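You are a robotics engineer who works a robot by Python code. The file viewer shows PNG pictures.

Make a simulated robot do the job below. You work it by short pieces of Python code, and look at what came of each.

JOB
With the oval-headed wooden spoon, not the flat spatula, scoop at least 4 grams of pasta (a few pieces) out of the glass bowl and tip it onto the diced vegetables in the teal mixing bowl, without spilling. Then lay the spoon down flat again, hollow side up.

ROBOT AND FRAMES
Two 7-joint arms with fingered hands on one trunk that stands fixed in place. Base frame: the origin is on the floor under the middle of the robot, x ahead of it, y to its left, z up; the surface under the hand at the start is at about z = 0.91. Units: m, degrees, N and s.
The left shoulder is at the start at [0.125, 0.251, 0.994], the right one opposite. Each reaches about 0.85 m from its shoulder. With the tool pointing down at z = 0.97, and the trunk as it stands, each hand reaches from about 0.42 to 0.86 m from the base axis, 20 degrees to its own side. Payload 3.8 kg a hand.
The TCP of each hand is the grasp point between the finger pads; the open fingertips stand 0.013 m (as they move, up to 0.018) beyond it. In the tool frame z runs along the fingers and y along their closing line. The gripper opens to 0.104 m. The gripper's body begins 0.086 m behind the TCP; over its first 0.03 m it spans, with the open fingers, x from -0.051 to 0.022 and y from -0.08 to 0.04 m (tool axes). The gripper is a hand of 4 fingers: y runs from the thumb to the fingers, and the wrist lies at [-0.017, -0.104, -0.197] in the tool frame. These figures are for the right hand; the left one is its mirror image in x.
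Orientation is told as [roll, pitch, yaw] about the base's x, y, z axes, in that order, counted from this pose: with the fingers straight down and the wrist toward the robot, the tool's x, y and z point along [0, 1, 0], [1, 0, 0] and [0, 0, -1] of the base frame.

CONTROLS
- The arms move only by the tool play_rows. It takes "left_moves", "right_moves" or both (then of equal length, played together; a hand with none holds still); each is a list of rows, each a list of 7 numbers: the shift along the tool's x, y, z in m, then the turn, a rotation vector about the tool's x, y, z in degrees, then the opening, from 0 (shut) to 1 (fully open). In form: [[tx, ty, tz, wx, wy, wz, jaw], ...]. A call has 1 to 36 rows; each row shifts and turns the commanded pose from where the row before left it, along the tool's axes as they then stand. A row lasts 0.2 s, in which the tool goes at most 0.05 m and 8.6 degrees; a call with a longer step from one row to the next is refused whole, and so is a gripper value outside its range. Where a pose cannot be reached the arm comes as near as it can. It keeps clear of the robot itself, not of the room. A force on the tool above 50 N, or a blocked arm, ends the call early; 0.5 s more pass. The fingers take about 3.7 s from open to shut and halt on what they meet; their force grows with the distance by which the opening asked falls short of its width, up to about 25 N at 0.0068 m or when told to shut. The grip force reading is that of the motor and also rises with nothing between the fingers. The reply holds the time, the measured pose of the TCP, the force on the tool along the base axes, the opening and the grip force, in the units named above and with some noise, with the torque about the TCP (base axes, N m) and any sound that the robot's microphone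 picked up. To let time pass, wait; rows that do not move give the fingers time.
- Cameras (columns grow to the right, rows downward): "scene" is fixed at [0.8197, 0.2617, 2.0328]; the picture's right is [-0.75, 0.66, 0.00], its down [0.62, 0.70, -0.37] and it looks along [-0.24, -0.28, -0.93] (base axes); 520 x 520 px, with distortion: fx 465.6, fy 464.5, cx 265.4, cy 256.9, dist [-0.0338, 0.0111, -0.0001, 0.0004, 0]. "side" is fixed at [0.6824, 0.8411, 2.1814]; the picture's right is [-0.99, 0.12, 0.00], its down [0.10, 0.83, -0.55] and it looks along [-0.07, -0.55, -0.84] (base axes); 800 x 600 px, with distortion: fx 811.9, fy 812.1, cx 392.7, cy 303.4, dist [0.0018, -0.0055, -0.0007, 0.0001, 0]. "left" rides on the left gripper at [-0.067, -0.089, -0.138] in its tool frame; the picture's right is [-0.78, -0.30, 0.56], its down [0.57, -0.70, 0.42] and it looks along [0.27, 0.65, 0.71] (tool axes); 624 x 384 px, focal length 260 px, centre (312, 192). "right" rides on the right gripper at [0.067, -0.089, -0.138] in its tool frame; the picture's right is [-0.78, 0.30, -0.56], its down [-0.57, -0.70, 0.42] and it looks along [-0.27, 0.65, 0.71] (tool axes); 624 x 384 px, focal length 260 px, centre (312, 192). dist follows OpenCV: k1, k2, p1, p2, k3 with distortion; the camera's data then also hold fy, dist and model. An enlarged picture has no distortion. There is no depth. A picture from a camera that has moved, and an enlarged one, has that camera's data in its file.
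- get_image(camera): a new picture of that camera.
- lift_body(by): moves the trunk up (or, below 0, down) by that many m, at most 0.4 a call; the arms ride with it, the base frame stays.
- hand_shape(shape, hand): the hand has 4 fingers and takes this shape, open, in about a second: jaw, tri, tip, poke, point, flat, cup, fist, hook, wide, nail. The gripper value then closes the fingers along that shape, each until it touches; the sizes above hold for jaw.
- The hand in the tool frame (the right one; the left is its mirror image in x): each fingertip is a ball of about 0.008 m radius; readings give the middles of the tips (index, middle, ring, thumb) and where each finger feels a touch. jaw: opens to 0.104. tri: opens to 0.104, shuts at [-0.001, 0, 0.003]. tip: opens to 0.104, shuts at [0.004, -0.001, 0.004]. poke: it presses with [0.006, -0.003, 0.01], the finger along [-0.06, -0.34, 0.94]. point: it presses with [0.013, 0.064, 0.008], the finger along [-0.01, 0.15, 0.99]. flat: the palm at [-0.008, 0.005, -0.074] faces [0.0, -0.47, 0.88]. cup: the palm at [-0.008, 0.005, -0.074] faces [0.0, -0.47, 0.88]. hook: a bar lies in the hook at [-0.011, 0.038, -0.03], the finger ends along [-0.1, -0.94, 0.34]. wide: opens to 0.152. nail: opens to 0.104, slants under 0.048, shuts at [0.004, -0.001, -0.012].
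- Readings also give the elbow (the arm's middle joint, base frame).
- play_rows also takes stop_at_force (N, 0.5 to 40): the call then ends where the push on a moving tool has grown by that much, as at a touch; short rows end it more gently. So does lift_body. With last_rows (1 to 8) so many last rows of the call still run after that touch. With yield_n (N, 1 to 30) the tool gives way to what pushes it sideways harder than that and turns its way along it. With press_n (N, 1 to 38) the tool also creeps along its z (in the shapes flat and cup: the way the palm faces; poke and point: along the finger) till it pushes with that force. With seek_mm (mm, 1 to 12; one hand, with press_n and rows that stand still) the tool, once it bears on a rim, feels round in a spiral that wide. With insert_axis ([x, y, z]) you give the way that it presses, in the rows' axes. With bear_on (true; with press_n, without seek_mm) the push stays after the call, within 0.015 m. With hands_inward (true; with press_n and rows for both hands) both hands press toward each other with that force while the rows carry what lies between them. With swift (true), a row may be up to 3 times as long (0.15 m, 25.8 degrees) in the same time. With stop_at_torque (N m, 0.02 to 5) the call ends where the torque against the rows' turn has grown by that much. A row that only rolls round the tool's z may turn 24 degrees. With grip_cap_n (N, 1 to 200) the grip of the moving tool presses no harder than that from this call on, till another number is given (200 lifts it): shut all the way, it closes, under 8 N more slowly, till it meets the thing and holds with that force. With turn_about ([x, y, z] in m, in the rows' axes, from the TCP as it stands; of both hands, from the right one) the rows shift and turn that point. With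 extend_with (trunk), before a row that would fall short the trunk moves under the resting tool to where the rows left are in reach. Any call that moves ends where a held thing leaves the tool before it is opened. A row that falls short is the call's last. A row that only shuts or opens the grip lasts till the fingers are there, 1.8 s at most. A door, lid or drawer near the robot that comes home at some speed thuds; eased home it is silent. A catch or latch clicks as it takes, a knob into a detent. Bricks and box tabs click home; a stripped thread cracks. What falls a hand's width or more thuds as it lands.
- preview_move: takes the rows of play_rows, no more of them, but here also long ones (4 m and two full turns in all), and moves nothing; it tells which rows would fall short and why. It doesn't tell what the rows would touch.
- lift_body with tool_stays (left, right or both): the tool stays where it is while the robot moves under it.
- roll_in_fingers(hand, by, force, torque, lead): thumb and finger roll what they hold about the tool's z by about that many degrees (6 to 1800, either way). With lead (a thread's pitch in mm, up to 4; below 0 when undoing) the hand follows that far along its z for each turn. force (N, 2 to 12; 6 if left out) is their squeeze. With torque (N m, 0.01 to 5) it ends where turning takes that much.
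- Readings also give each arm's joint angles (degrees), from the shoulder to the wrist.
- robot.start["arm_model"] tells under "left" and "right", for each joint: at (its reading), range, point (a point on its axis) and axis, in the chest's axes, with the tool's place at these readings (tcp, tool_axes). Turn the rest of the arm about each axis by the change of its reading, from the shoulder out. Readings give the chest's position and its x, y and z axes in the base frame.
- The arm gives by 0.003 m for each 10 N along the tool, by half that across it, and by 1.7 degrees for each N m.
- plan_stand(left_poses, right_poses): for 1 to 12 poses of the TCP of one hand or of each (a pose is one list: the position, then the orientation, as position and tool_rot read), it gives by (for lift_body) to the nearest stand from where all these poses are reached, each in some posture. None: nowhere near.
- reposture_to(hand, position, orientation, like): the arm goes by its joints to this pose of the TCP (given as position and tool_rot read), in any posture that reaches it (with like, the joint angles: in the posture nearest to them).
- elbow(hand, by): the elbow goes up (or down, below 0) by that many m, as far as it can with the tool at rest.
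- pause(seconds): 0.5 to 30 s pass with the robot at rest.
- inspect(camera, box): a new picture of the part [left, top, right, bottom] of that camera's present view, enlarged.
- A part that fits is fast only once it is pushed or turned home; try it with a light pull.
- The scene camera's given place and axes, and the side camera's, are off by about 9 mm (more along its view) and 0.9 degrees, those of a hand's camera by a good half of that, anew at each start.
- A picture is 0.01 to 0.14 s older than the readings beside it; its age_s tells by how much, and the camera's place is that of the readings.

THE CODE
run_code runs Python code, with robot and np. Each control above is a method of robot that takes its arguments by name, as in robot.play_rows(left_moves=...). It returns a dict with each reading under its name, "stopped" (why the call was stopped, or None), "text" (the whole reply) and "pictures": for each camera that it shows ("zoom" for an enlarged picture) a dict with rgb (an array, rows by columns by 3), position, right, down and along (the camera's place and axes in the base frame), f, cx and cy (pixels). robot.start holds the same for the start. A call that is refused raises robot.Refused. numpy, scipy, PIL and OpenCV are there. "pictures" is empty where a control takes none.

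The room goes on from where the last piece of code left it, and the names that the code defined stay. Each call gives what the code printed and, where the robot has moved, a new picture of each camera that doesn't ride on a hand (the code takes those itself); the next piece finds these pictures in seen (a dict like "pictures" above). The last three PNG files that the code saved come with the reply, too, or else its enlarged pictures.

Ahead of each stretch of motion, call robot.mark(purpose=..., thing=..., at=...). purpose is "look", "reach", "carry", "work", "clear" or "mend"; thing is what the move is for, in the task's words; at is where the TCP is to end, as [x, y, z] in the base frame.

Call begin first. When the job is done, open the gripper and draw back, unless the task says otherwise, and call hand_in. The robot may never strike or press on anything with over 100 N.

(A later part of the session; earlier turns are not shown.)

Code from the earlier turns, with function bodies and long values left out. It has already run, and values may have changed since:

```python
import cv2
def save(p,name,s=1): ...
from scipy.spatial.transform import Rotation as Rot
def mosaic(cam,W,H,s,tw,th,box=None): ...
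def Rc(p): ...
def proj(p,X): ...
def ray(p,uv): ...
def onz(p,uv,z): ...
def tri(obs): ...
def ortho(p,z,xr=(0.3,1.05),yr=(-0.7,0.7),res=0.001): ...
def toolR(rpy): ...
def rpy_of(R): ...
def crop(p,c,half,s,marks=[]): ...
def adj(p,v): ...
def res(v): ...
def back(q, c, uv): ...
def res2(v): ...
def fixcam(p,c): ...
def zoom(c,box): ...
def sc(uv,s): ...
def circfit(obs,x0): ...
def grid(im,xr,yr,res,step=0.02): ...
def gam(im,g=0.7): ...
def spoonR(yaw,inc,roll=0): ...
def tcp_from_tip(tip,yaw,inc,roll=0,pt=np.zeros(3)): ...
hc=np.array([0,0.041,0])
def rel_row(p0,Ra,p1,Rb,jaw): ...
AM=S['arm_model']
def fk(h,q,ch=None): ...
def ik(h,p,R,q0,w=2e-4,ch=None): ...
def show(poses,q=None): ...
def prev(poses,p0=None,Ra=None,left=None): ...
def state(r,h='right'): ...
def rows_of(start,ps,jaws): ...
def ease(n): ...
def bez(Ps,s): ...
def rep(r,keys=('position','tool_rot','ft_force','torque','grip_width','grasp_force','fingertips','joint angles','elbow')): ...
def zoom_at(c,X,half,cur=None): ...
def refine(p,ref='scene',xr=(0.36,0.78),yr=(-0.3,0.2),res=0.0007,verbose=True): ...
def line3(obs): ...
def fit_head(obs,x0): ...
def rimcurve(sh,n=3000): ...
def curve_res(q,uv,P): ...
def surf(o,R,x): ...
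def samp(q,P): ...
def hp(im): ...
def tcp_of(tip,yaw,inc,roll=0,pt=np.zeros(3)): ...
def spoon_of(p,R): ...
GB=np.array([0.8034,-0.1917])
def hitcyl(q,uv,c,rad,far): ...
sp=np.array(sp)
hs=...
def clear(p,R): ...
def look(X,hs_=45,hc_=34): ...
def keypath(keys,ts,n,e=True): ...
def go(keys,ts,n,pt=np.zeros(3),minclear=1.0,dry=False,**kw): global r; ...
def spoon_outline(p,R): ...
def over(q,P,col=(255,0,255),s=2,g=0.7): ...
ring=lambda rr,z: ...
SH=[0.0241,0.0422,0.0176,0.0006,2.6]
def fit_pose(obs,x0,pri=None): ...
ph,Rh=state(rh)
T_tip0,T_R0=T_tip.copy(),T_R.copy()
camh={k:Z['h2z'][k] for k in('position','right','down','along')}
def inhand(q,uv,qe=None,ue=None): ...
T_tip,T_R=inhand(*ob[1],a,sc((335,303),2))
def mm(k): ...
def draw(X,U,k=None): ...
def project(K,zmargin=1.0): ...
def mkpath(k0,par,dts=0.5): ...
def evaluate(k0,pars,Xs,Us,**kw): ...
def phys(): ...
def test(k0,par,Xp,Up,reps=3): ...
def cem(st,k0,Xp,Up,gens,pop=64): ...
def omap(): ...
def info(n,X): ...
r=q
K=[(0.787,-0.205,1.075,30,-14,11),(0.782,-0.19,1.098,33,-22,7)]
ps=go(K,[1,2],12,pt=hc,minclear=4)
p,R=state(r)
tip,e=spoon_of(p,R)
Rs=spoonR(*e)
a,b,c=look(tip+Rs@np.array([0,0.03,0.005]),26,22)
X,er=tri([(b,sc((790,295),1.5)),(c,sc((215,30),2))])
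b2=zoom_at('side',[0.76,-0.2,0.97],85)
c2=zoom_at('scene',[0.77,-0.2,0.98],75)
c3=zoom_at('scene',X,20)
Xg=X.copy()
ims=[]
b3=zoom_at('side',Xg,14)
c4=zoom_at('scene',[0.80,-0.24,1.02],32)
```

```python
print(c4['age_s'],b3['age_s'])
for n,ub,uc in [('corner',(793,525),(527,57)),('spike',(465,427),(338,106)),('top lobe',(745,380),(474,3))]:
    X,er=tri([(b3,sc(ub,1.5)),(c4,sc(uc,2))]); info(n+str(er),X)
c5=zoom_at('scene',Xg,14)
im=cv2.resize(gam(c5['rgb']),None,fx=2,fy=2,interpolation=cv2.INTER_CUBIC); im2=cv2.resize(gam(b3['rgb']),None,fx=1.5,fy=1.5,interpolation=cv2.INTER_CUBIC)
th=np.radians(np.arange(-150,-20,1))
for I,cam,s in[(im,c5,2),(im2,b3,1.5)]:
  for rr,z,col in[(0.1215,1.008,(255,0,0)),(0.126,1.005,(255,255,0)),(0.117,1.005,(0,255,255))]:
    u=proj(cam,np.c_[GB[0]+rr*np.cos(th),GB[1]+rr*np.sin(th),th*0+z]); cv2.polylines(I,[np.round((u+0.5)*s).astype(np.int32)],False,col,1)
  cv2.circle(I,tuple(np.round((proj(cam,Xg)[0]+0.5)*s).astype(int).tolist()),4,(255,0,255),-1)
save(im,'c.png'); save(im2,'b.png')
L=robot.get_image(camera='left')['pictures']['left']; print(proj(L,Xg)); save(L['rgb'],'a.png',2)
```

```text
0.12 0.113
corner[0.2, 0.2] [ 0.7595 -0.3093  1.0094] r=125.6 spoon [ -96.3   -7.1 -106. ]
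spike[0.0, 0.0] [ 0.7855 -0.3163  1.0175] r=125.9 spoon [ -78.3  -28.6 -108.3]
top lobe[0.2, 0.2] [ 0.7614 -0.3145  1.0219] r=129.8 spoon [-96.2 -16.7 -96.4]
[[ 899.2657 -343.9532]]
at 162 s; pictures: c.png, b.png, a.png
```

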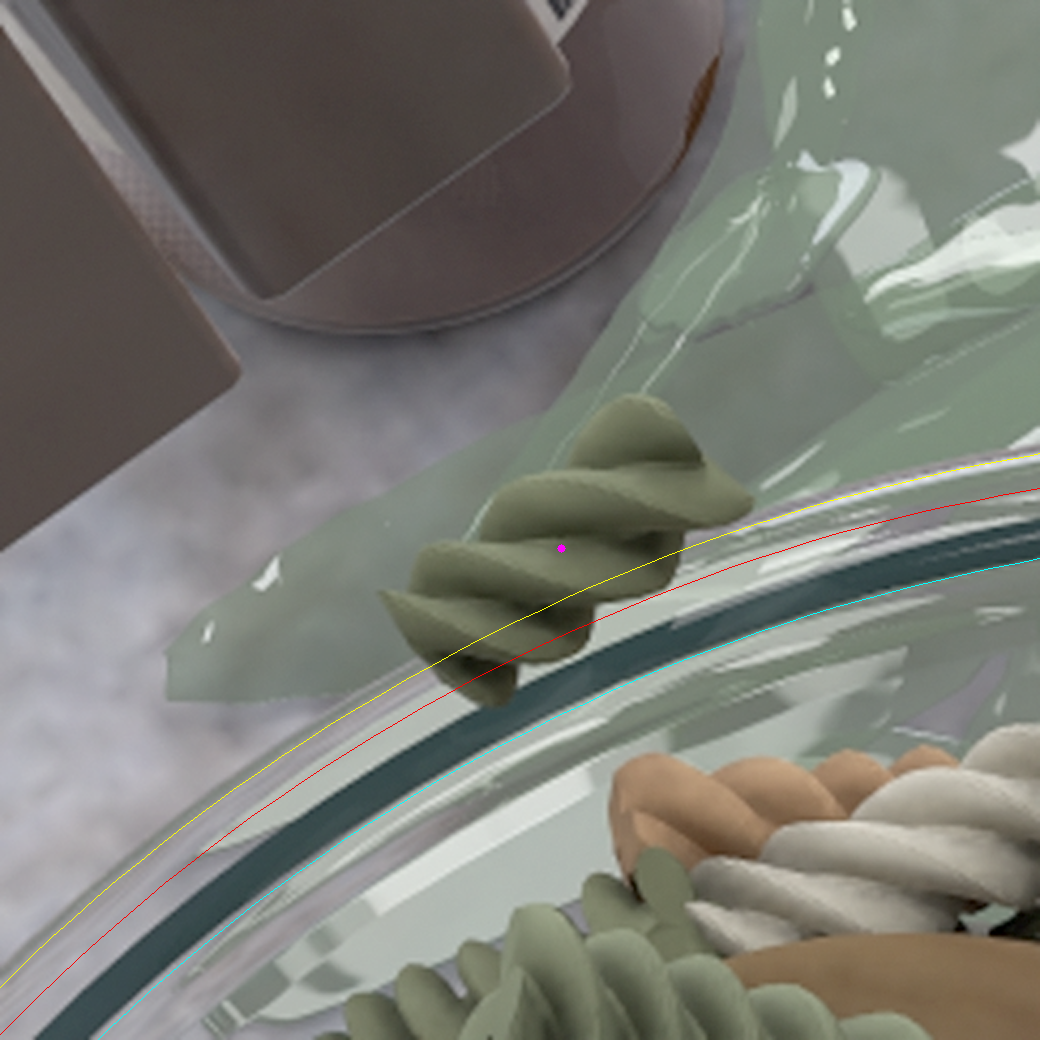

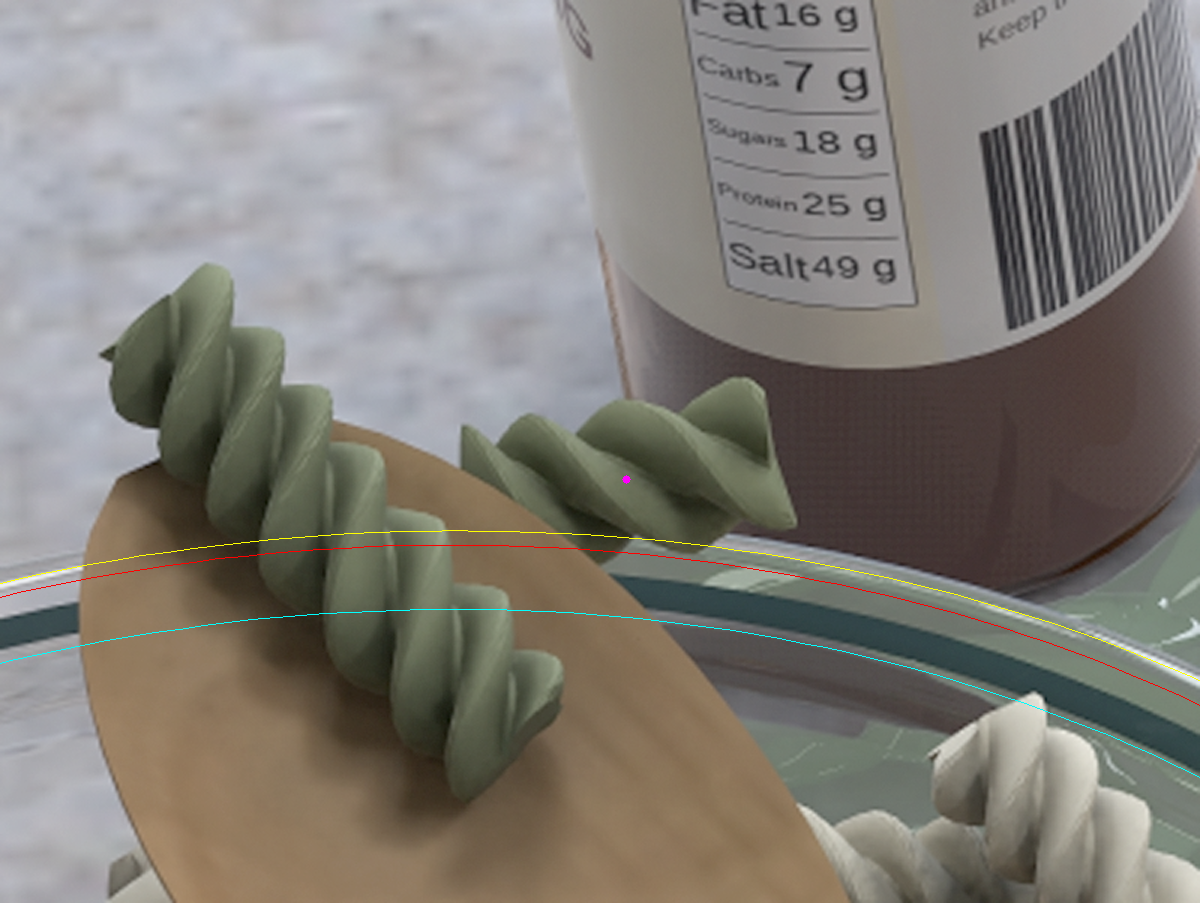

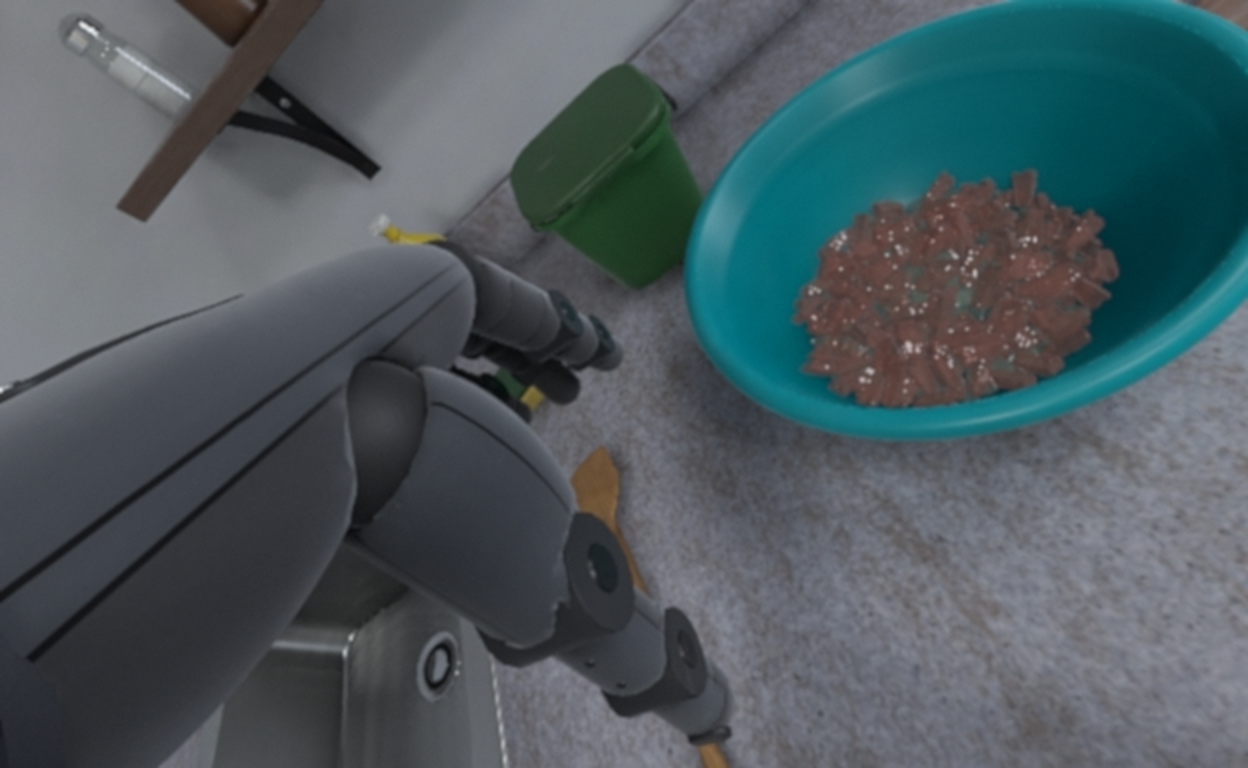

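```python
c3=omap()
```

```text
import numpy as np
from scipy.spatial import cKDTree
from scipy.spatial.transform import Rotation as Rot
from scipy.interpolate import PchipInterpolator
F=np.float32
RAD=F(6.0); HL=F(15.0); GRAV=9810.0; DT=5e-4; K=F(9e4); KT=F(4e4); CN=F(60.)   # mm units, unit mass; origin bowl centre, z-900
at 162 s; pictures: a.png
```

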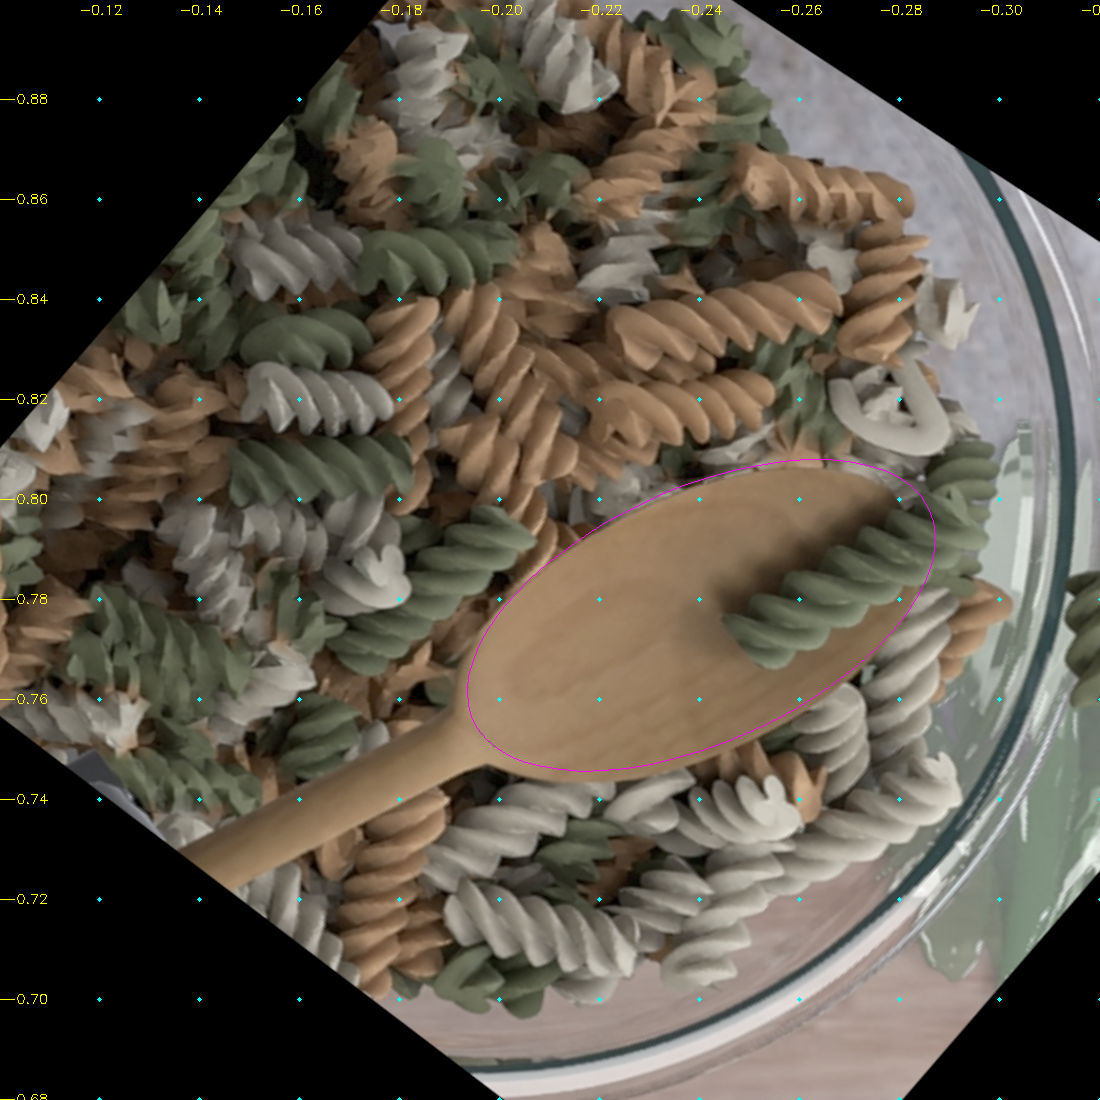

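```python
for n,ub,uc in [('spike',(102,354),(378,338)),('far top lobe',(208,268),(420,272)),('near low corner',(462,797),(704,455)),('near top lobe',(548,655),(712,362))]:
    X,er=tri([(b3,sc(ub,1.5)),(c4,sc(uc,2))]); info(n+str(er),X)
a2=zoom('right',[420,270,605,384]); save(gam(a2['rgb']),'a.png',2)
print(hs)
```

```text
spike[0.4, 0.4] [ 0.8042 -0.2279  1.1187] r=36.2 spoon [-0.3 -6.8  0.5]
far top lobe[0.4, 0.4] [ 0.795  -0.2276  1.1271] r=36.8 spoon [-6.6 -5.  11.2]
near low corner[0.1, 0.1] [ 0.7806 -0.1962  1.0997] r=23.2 spoon [-3.3 36.9 -2. ]
near top lobe[0.2, 0.2] [ 0.7727 -0.2022  1.1081] r=32.5 spoon [-12.2  33.1   6.7]
[[ 0.008   0.011   0.004   0.011 ]
 [-0.0105  0.011   0.004   0.011 ]
 [-0.03    0.01    0.      0.011 ]
 [ 0.     -0.012   0.003   0.011 ]
 [ 0.009   0.024  -0.009   0.012 ]
 [-0.011   0.026  -0.007   0.012 ]
 [-0.031   0.024  -0.012   0.012 ]
 [ 0.     -0.026  -0.016   0.013 ]
 [ 0.002  -0.04   -0.046   0.016 ]
 [ 0.002  -0.04   -0.08    0.02  ]
 [ 0.01    0.036  -0.03    0.013 ]
 [-0.011   0.042  -0.03    0.013 ]
 [-0.033   0.038  -0.035   0.013 ]
 [-0.013   0.01   -0.09    0.035 ]
 [-0.015  -0.04   -0.12    0.038 ]
 [-0.017  -0.075  -0.15    0.04  ]
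 [-0.017  -0.104  -0.197   0.045 ]
 [ 0.07   -0.095  -0.145   0.025 ]]
at 162 s; pictures: a.png
```

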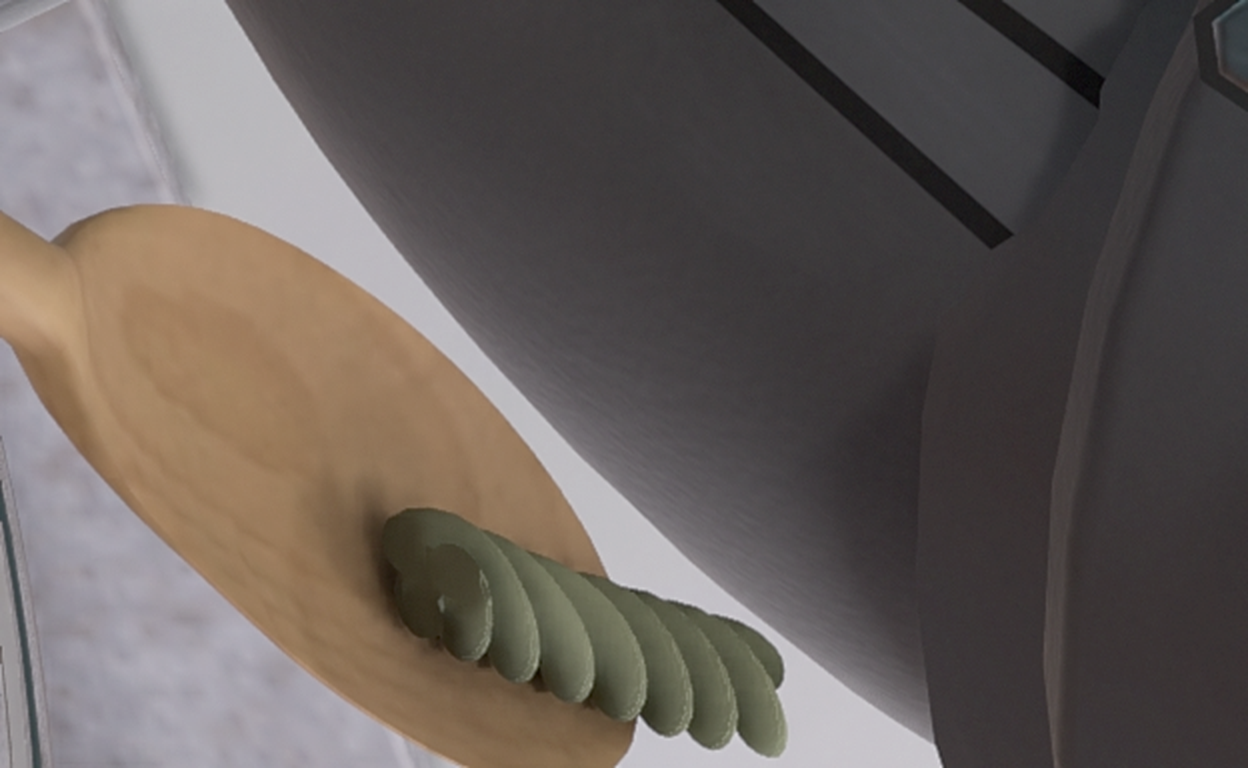

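```python
Xg=np.array([0.7732,-0.3125,1.0135]); ur=np.r_[(Xg[:2]-GB)/np.linalg.norm(Xg[:2]-GB),0]; ut=np.array([-ur[1],ur[0],0]); print(ur,ut)
q0=np.array(r['right_joint angles']); print(AM['right']['range'])
head=sp[sp[:,1]<0.085]
gpts=Xg+np.outer(np.linspace(-0.008,0.008,5),[0.985,-0.14,-0.1])
def dpiece(tip,e):
    P=tip+head[:,:3]@spoonR(*e).T; D=np.linalg.norm(P[:,None]-gpts[None],axis=2)-head[:,3:4]-0.0065
    i,j=np.unravel_index(D.argmin(),D.shape); n=gpts[j]-P[i]; n/=np.linalg.norm(n)
    return D.min()*1000,np.array([n@ur,n@ut,n[2]]).round(2)
def bottle(p,R):
    P=p+hs[:,:3]@R.T; d=np.hypot(np.maximum(np.linalg.norm(P[:,:2]-[0.752,-0.426],axis=1)-0.015,0),np.maximum(P[:,2]-1.11,0))-hs[:,3]; return d.min()*1000
def nudge_tip(e,rr,z):
    Rs=spoonR(*e); P=head[:,:3]@Rs.T; w=np.exp(-(P[:,2]-P[:,2].min())/0.0015); lo=(P*w[:,None]).sum(0)/w.sum(); lo[2]=P[:,2].min()-0.002
    return np.r_[GB,z]+ur*rr-lo
for e_ in [(-14,55,0),(0,55,12),(10,50,20),(15,58,25),(25,45,31),(35,40,40),(40,45,45),(50,35,50)]:
    t_=nudge_tip(e_,0.146,1.004); p_,R_=tcp_of(t_,*e_); q,ep,er=ik('right',p_,R_,q0); J=fk('right',q)[2]
    nb=-spoonR(*e_)[:,2]
    print(e_,t_.round(3),p_.round(3),'n',np.round([nb@ur,nb@ut,nb[2]],2),'q',q.round(0),round(ep,1),'elbow',J[3].round(3),'bottle %.0f'%bottle(p_,R_),clear(p_,R_)[[0,2]],dpiece(t_,e_))
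```

```text
[-0.2425 -0.9701  0.    ] [ 0.9701 -0.2425  0.    ]
[[-66.0, 170.0], [-23.0, 147.0], [-147.0, 147.0], [2.0, 144.0], [-164.0, 164.0], [-115.0, 115.0], [-172.0, 172.0]]
(-14, 55, 0) [ 0.767 -0.338  1.007] [ 0.79  -0.236  1.155] n [-0.82 -0.   -0.57] q [120.  38. -68.  54. 103. -53.  50.] 0.0 elbow [ 0.384 -0.427  1.071] bottle 78 [ 10.8 120.7] (np.float64(0.6037090871959293), array([-0.85, -0.09, -0.53]))
(0, 55, 12) [ 0.77  -0.339  1.008] [ 0.768 -0.233  1.155] n [-0.83  0.01 -0.56] q [117.  43. -66.  63. 105. -48.  45.] 0.0 elbow [ 0.371 -0.452  1.054] bottle 78 [ 11.  122.8] (np.float64(0.8588488223275496), array([-0.88, -0.13, -0.47]))
(10, 50, 20) [ 0.772 -0.339  1.009] [ 0.75  -0.223  1.146] n [-0.8   0.02 -0.6 ] q [115.  46. -65.  70. 106. -46.  39.] 0.0 elbow [ 0.363 -0.463  1.045] bottle 86 [ 10.2 117.6] (np.float64(0.02749952974799661), array([-0.47,  0.1 , -0.88]))
(15, 58, 25) [ 0.772 -0.339  1.008] [ 0.746 -0.244  1.16 ] n [-0.88 -0.   -0.48] q [111.  48. -61.  69. 113. -43.  36.] 0.0 elbow [ 0.356 -0.473  1.029] bottle 69 [ 11.9 122.6] (np.float64(2.2454071913254907), array([-0.87, -0.13, -0.48]))
(25, 45, 31) [ 0.775 -0.338  1.01 ] [ 0.719 -0.221  1.136] n [-0.8   0.02 -0.61] q [110.  50. -60.  77. 113. -43.  26.] 0.0 elbow [ 0.348 -0.483  1.021] bottle 89 [  9.7 104.8] (np.float64(-0.5500136985051298), array([-0.58,  0.32, -0.75]))
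(35, 40, 40) [ 0.777 -0.338  1.011] [ 0.696 -0.223  1.126] n [-0.81  0.05 -0.59] q [102.  54. -54.  83. 118. -40.  14.] 0.0 elbow [ 0.335 -0.497  0.996] bottle 92 [ 9.4 92.8] (np.float64(-0.8463924495531591), array([-0.67,  0.4 , -0.62]))
(40, 45, 45) [ 0.777 -0.338  1.011] [ 0.693 -0.238  1.137] n [-0.87  0.01 -0.5 ] q [ 97.  53. -47.  81. 123. -41.  11.] 0.0 elbow [ 0.335 -0.496  0.981] bottle 81 [ 11.2 101. ] (np.float64(1.1962631233183698), array([-0.94, -0.05, -0.33]))
(50, 35, 50) [ 0.78  -0.337  1.013] [ 0.665 -0.24   1.114] n [-0.85  0.   -0.53] q [ 87.  52. -35.  83. 127. -48.  -6.] 0.0 elbow [ 0.332 -0.494  0.947] bottle 86 [10.1 82.2] (np.float64(0.509097642532575), array([-0.8 ,  0.4 , -0.44]))
at 162 s; pictures: none, as the robot has not moved
```

```python
K=[(0.792,-0.236,1.05,22,1,3),(0.779,-0.24,1.006,12,19,3),(0.773,-0.243,1.002,3,44,7),(0.772,-0.25,1.014,0,60,12)]
ps=go(K,[1,1.9,2.9,3.6],24,dry=True)
robot.mark(purpose='mend',thing='pasta piece on the rim of the glass bowl',at=[float(x) for x in ps[-1][0]])
ps=go(K,[1,1.9,2.9,3.6],24,minclear=4)
p,R=state(r); tip,e=spoon_of(p,R); Rs=spoonR(*e)
a,b,c=look([0.775,-0.27,1.0],45,32)
```

```text
clear [ 29.8  98.2  24.  187.2]
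rows 24 max step 0.0146 m 5.17 deg
every row is in reach
NOT RUN
clear [ 29.8  98.2  24.  187.2]
rows 24 max step 0.0146 m 5.17 deg
every row is in reach
stopped None clock 167.2
clock: 167.2
right_position: [0.7693, -0.1565, 1.1691]
right_tool_rot: [68.2, -10.2, -10.8]
right_ft_force: [-0.2, -0.4, -1.4]
right_torque: [-0.01, -0.01, 0.02]
right_grip_width: 0.0043
right_grasp_force: 20.0
right_shape: jaw
right_fingertips: [[0.0076, 0.0102, 0.004], [-0.0114, 0.0104, 0.0041], [-0.0296, 0.0098, -0.0008], [0.0001, -0.0126, 0.0031]]
right_touch: [[0.0081, 0.0052, 0.0045], [-0.0107, 0.004, 0.0032], [-0.0302, 0.0036, 0.0005], [0.0004, -0.007, 0.003]]
right_joint angles: [117.1, 38.9, -66.5, 69.9, 96.6, -42.1, 60.6]
right_elbow: [0.3837, -0.4326, 1.0559]
right joints allow a turn about the tool's z of: [60.0, -70.0]
trunk travel left (down, up): [-0.149, 0.607]
chest position: [0.1098, 0.0002, 0.999]
(array([ 0.7717, -0.2496,  1.0138]), array([ 0.4579, 59.7241, 12.1769]))
at 167 s; pictures: scene, side, a.png, b.png, c.png
```

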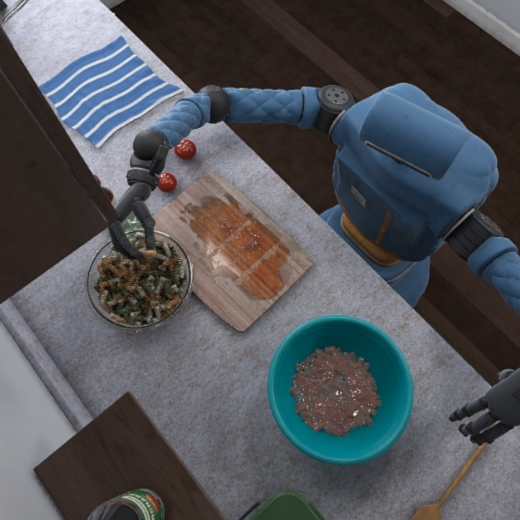

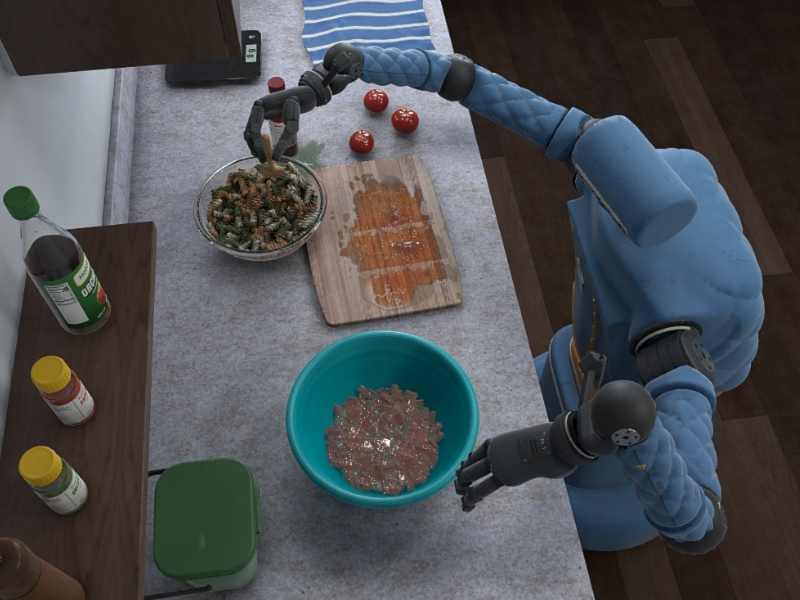

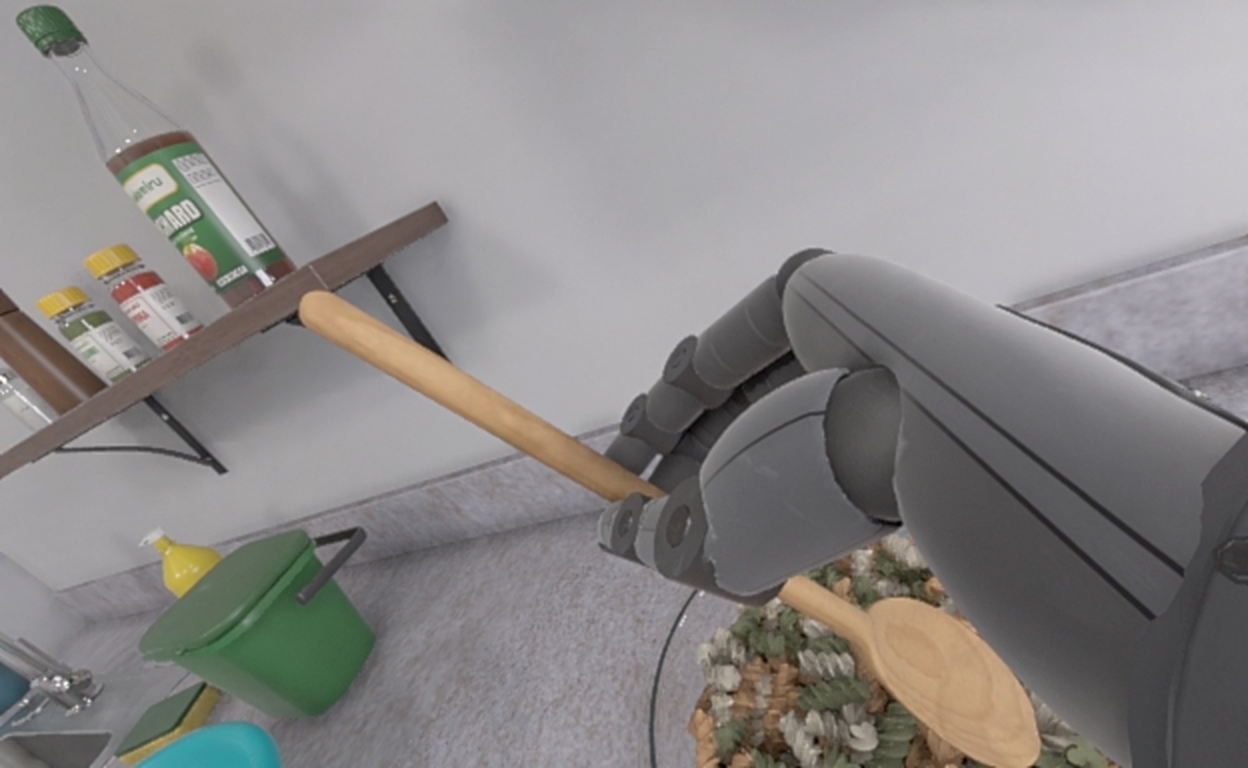

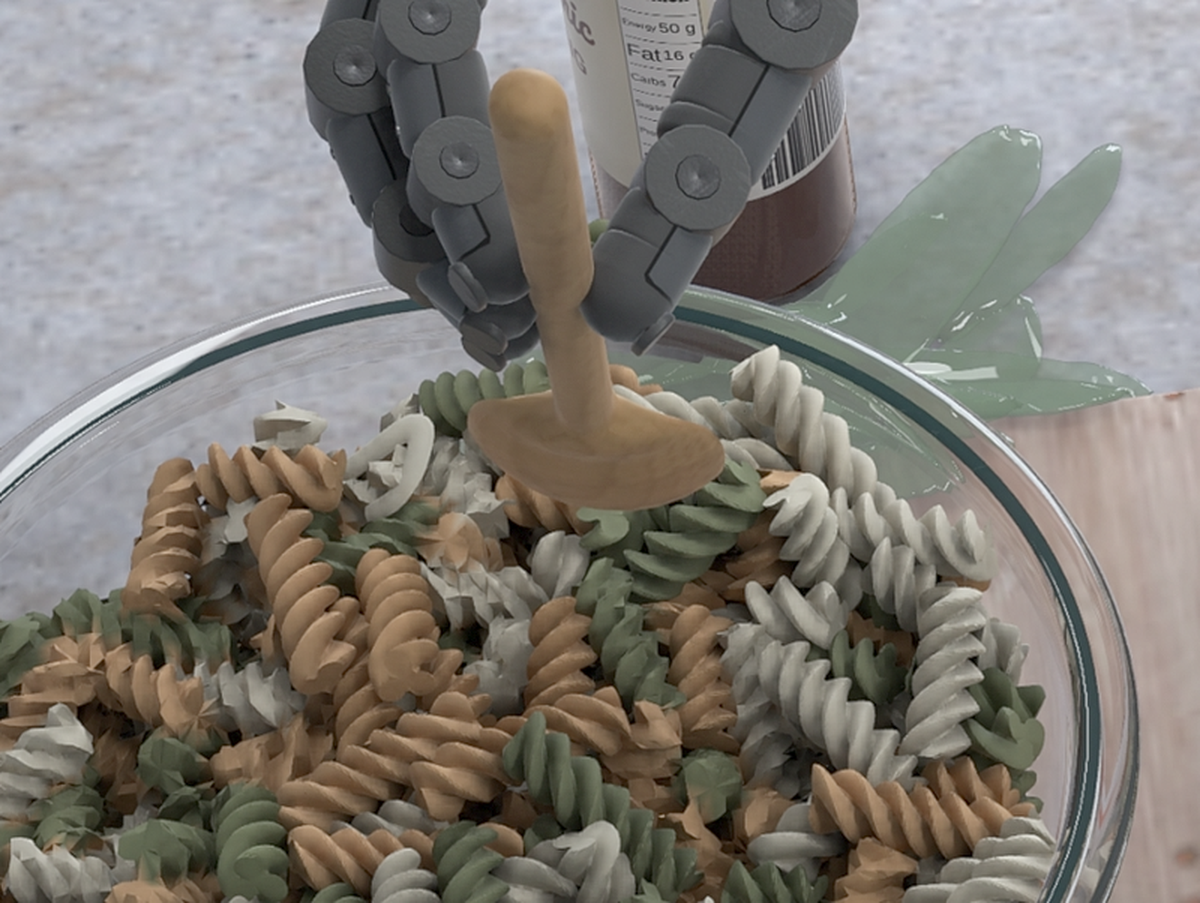

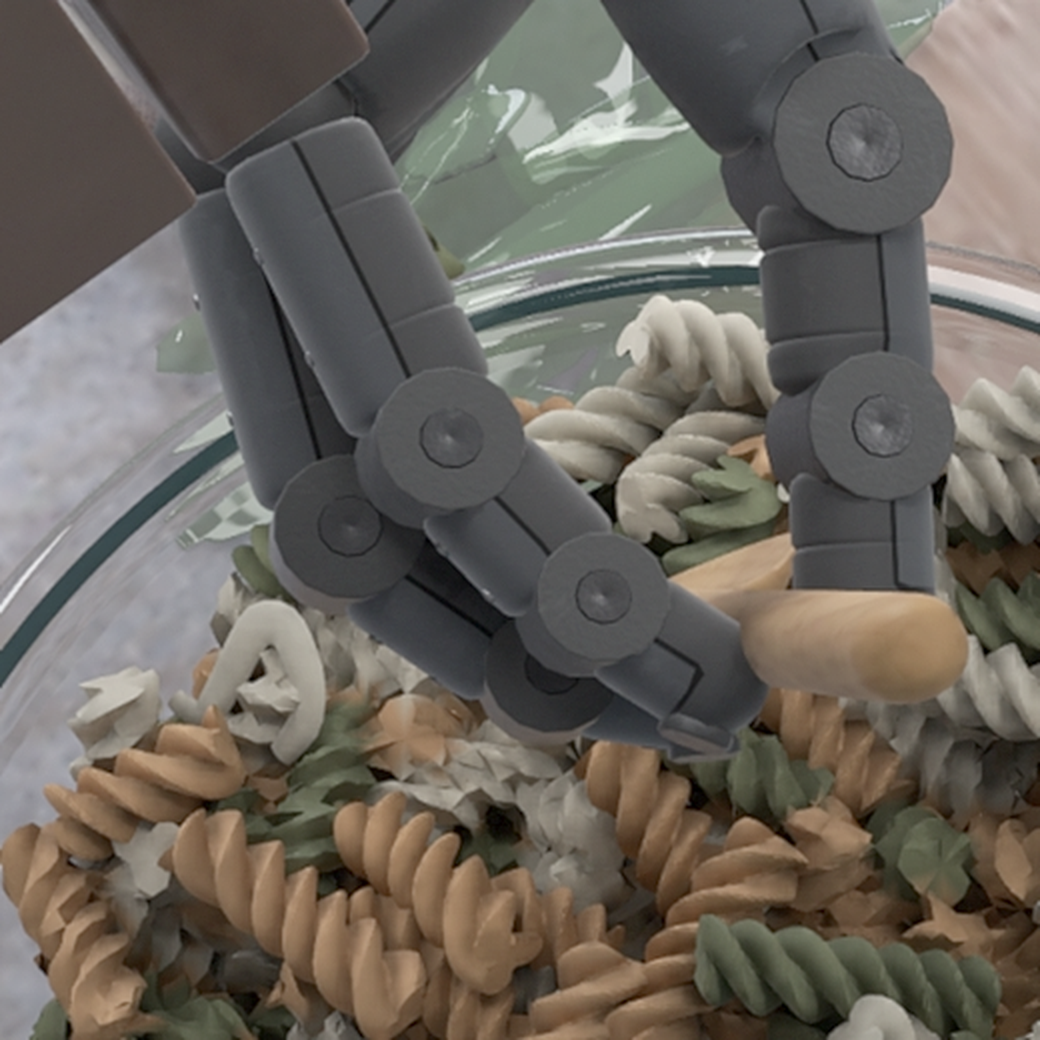

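```python
a2=zoom('right',[420,270,605,384]); 
im=cv2.resize(gam(a2['rgb']),None,fx=2,fy=2,interpolation=cv2.INTER_CUBIC)
def draw_inhand(im,q,t,Rr,col):
    q=dict(q,**camh); P=ph+(t+(rimcurve(SH)+[0,0.0405,0])@Rr.T)@Rh.T
    cv2.polylines(im,[np.round((proj(q,P)+0.5)*2).astype(np.int32)],True,col,1)
draw_inhand(im,a2,T_tip,T_R,(255,0,255)); draw_inhand(im,a2,T_tip0,T_R0,(0,255,255))
save(im,'a.png')
im=cv2.resize(gam(b['rgb']),None,fx=1.5,fy=1.5,interpolation=cv2.INTER_CUBIC)
cv2.polylines(im,[np.round((proj(b,spoon_outline(p,R))+0.5)*1.5).astype(np.int32)],True,(255,0,255),1); save(im,'b.png')
print(proj(b,[0.7614,-0.3145,1.0219])*1.5, proj(c,[0.7595,-0.3093,1.0094])*2)
```

```text
[[652.1746 209.5291]] [[462.6224 267.2381]]
at 167 s; pictures: a.png, b.png
```

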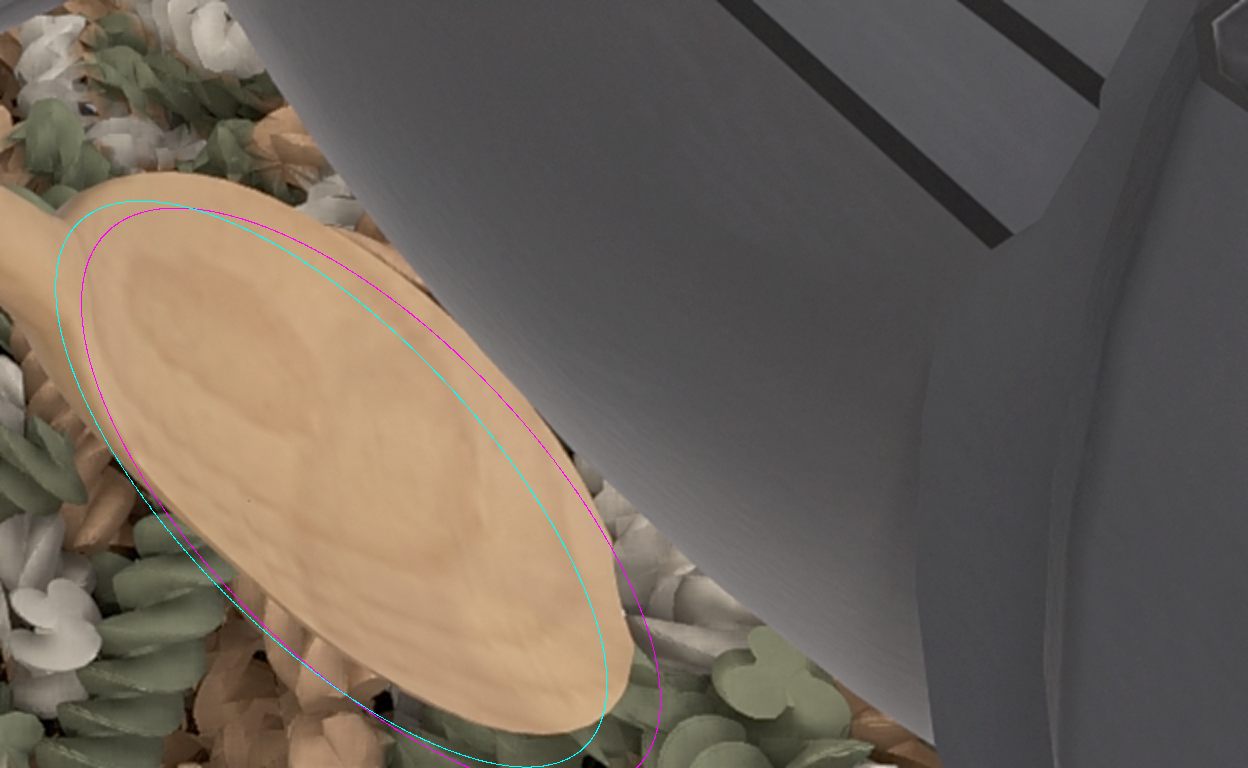

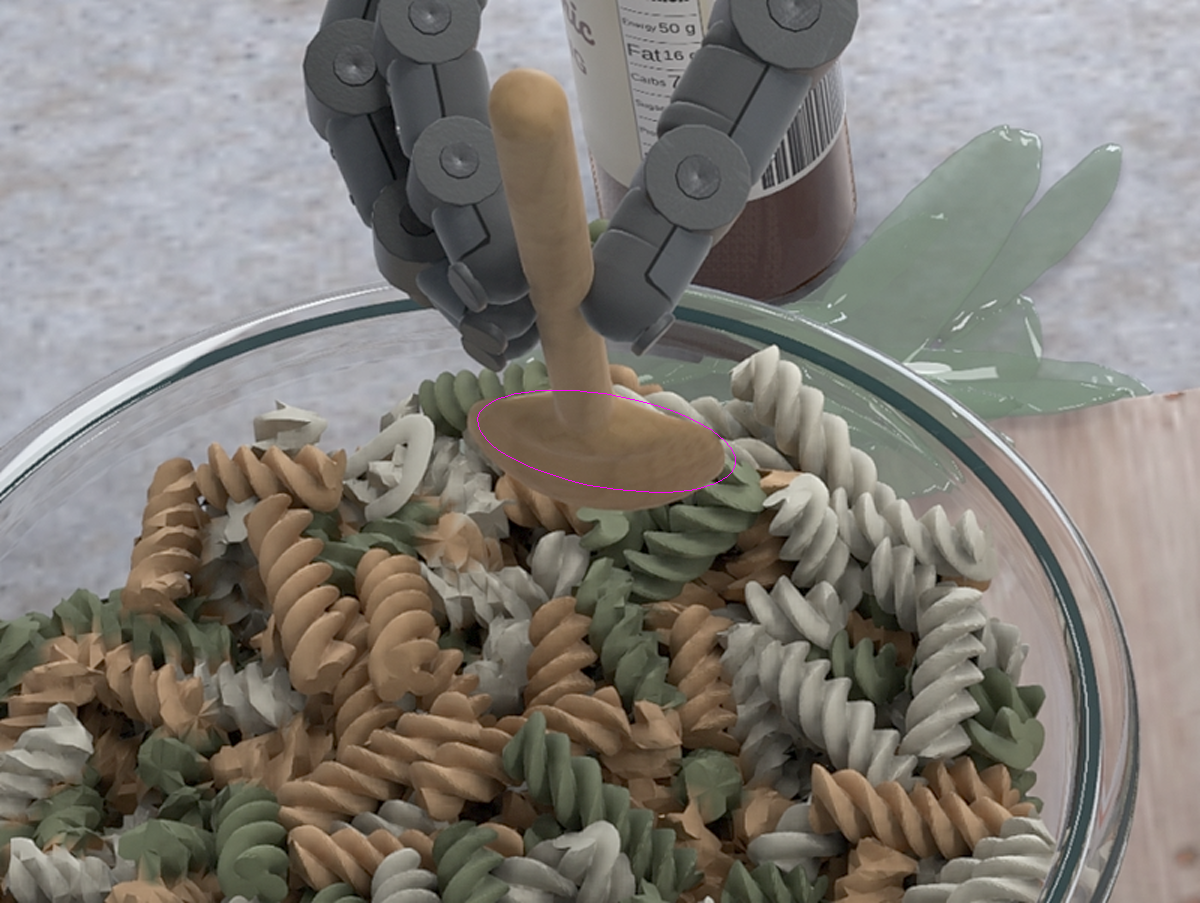

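```python
uv=sc([(100,183),(160,171),(230,181),(300,211),(370,252),(440,308),(510,381),(570,460),(606,535),(622,603),(633,660),(620,702),(590,726),(550,735),(490,726),(420,698),(350,660),(280,607),(210,540),(150,475),(105,400)],2)
t_new,R_new=inhand(a2,uv,a,sc((321,311),2))
print(T_tip,t_new,Rot.from_matrix(R_new@T_R.T).as_rotvec(degrees=True))
Told=(T_tip.copy(),T_R.copy())
T_tip,T_R=t_new,R_new
im=cv2.resize(gam(a2['rgb']),None,fx=2,fy=2,interpolation=cv2.INTER_CUBIC); draw_inhand(im,a2,T_tip,T_R,(255,0,255)); save(im,'a.png')
im=cv2.resize(gam(b['rgb']),None,fx=1.5,fy=1.5,interpolation=cv2.INTER_CUBIC)
cv2.polylines(im,[np.round((proj(b,spoon_outline(p,R))+0.5)*1.5).astype(np.int32)],True,(255,0,255),1)
for u in proj(b,p+(T_tip+sp[:,:3]@T_R.T)@R.T): cv2.circle(im,tuple(np.round((u+0.5)*1.5).astype(int).tolist()),1,(0,255,255),-1)
save(im,'b.png'); print(spoon_of(p,R))
```

```text
in-hand change [-3.2039 -1.5397 -1.5579  0.7669] 3.0901536065801043
[-0.179  -0.008  -0.0264] [-0.1777 -0.0025 -0.0255] [-0.2763  0.2135 -1.7907]
(array([ 0.7771, -0.2493,  1.0156]), array([ 3.8823, 59.4621, 15.6371]))
at 167 s; pictures: a.png, b.png
```

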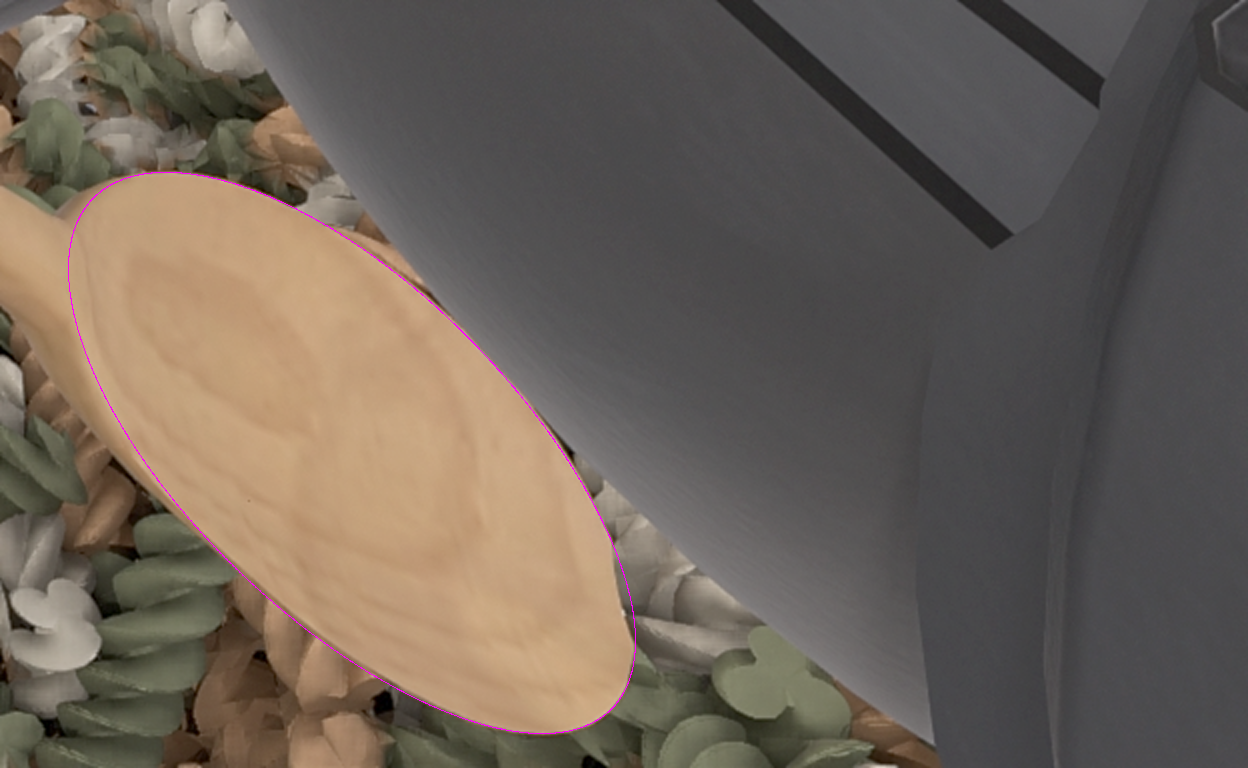

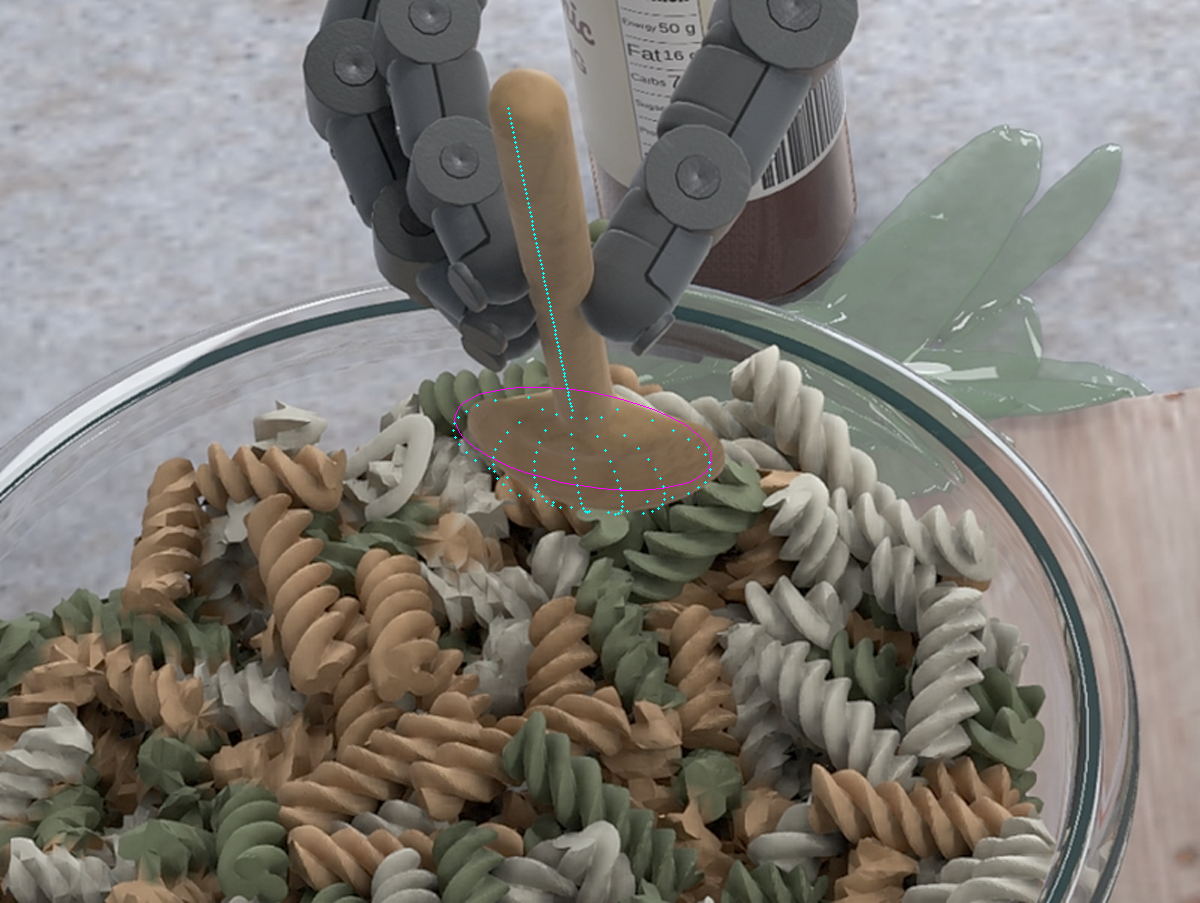

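```python
en=(4,59.5,15.6); dxo=np.array([0.0025,0,0])
def nk(rr,z): return tuple(nudge_tip(en,rr,z)+dxo)+en
for rr in (0.153,0.148,0.144,0.14): print(rr,dpiece(nudge_tip(en,rr,1.004),en))
K=[nk(0.098,1.033),nk(0.135,1.036),nk(0.152,1.022),nk(0.151,1.004)]; ts=[1,1.8,2.5,3.1]
ps=go(K,ts,12,dry=True)
print([round(dpiece(spoon_of(*x)[0]-dxo,spoon_of(*x)[1])[0],1) for x in ps],min(bottle(*x) for x in ps))
robot.mark(purpose='mend',thing='pasta piece on the rim of the glass bowl',at=[float(x) for x in ps[-1][0]])
if min(dpiece(spoon_of(*x)[0]-dxo,spoon_of(*x)[1])[0] for x in ps)>5:
    ps=go(K,ts,12,minclear=4)
p,R=state(r); tip,e=spoon_of(p,R); Rs=spoonR(*e)
a,b,c=look(Xg,26,26)
```

```text
0.153 (np.float64(8.028469032058563), array([-0.78,  0.01, -0.62]))
0.148 (np.float64(3.9840035445689845), array([-0.9 , -0.11, -0.43]))
0.144 (np.float64(0.5798148603400272), array([-0.79, -0.15, -0.59]))
0.14 (np.float64(-2.0940862248003365), array([-0.5 , -0.21, -0.84]))
clear [ 15.7 340.4 121.5 329.3]
rows 12 max step 0.0162 m 0.05 deg
every row is in reach
NOT RUN
[np.float64(51.2), np.float64(43.6), np.float64(34.9), np.float64(26.3), np.float64(18.0), np.float64(15.3), np.float64(18.4), np.float64(20.3), np.float64(18.5), np.float64(14.1), np.float64(9.8), np.float64(6.5)] 65.36328078073456
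clear [ 15.7 340.4 121.5 329.3]
rows 12 max step 0.0162 m 0.05 deg
every row is in reach
stopped None clock 170.4
clock: 170.4
right_position: [0.7632, -0.252, 1.161]
right_tool_rot: [68.4, -10.2, -10.8]
right_ft_force: [-0.3, -0.3, 0.3]
right_torque: [0.04, 0.01, -0.02]
right_grip_width: 0.0044
right_grasp_force: 19.5
right_shape: jaw
right_fingertips: [[0.0076, 0.0102, 0.004], [-0.0114, 0.0104, 0.0041], [-0.0296, 0.0098, -0.0008], [0.0001, -0.0126, 0.0031]]
right_touch: [[0.008, 0.0056, 0.0044], [-0.0109, 0.004, 0.0033], [-0.0304, 0.0041, -0.0005], [0.0004, -0.0077, 0.0036]]
right_joint angles: [114.0, 45.8, -60.4, 65.0, 107.0, -48.5, 45.1]
right_elbow: [0.3627, -0.4641, 1.0412]
right joints allow a turn about the tool's z of: [60.0, -60.0]
trunk travel left (down, up): [-0.149, 0.607]
chest position: [0.1097, -0.0002, 0.9972]
(array([ 0.7712, -0.3443,  1.0071]), array([ 4.003 , 59.6525, 15.736 ]))
at 170 s; pictures: scene, side, a.png, b.png, c.png
```

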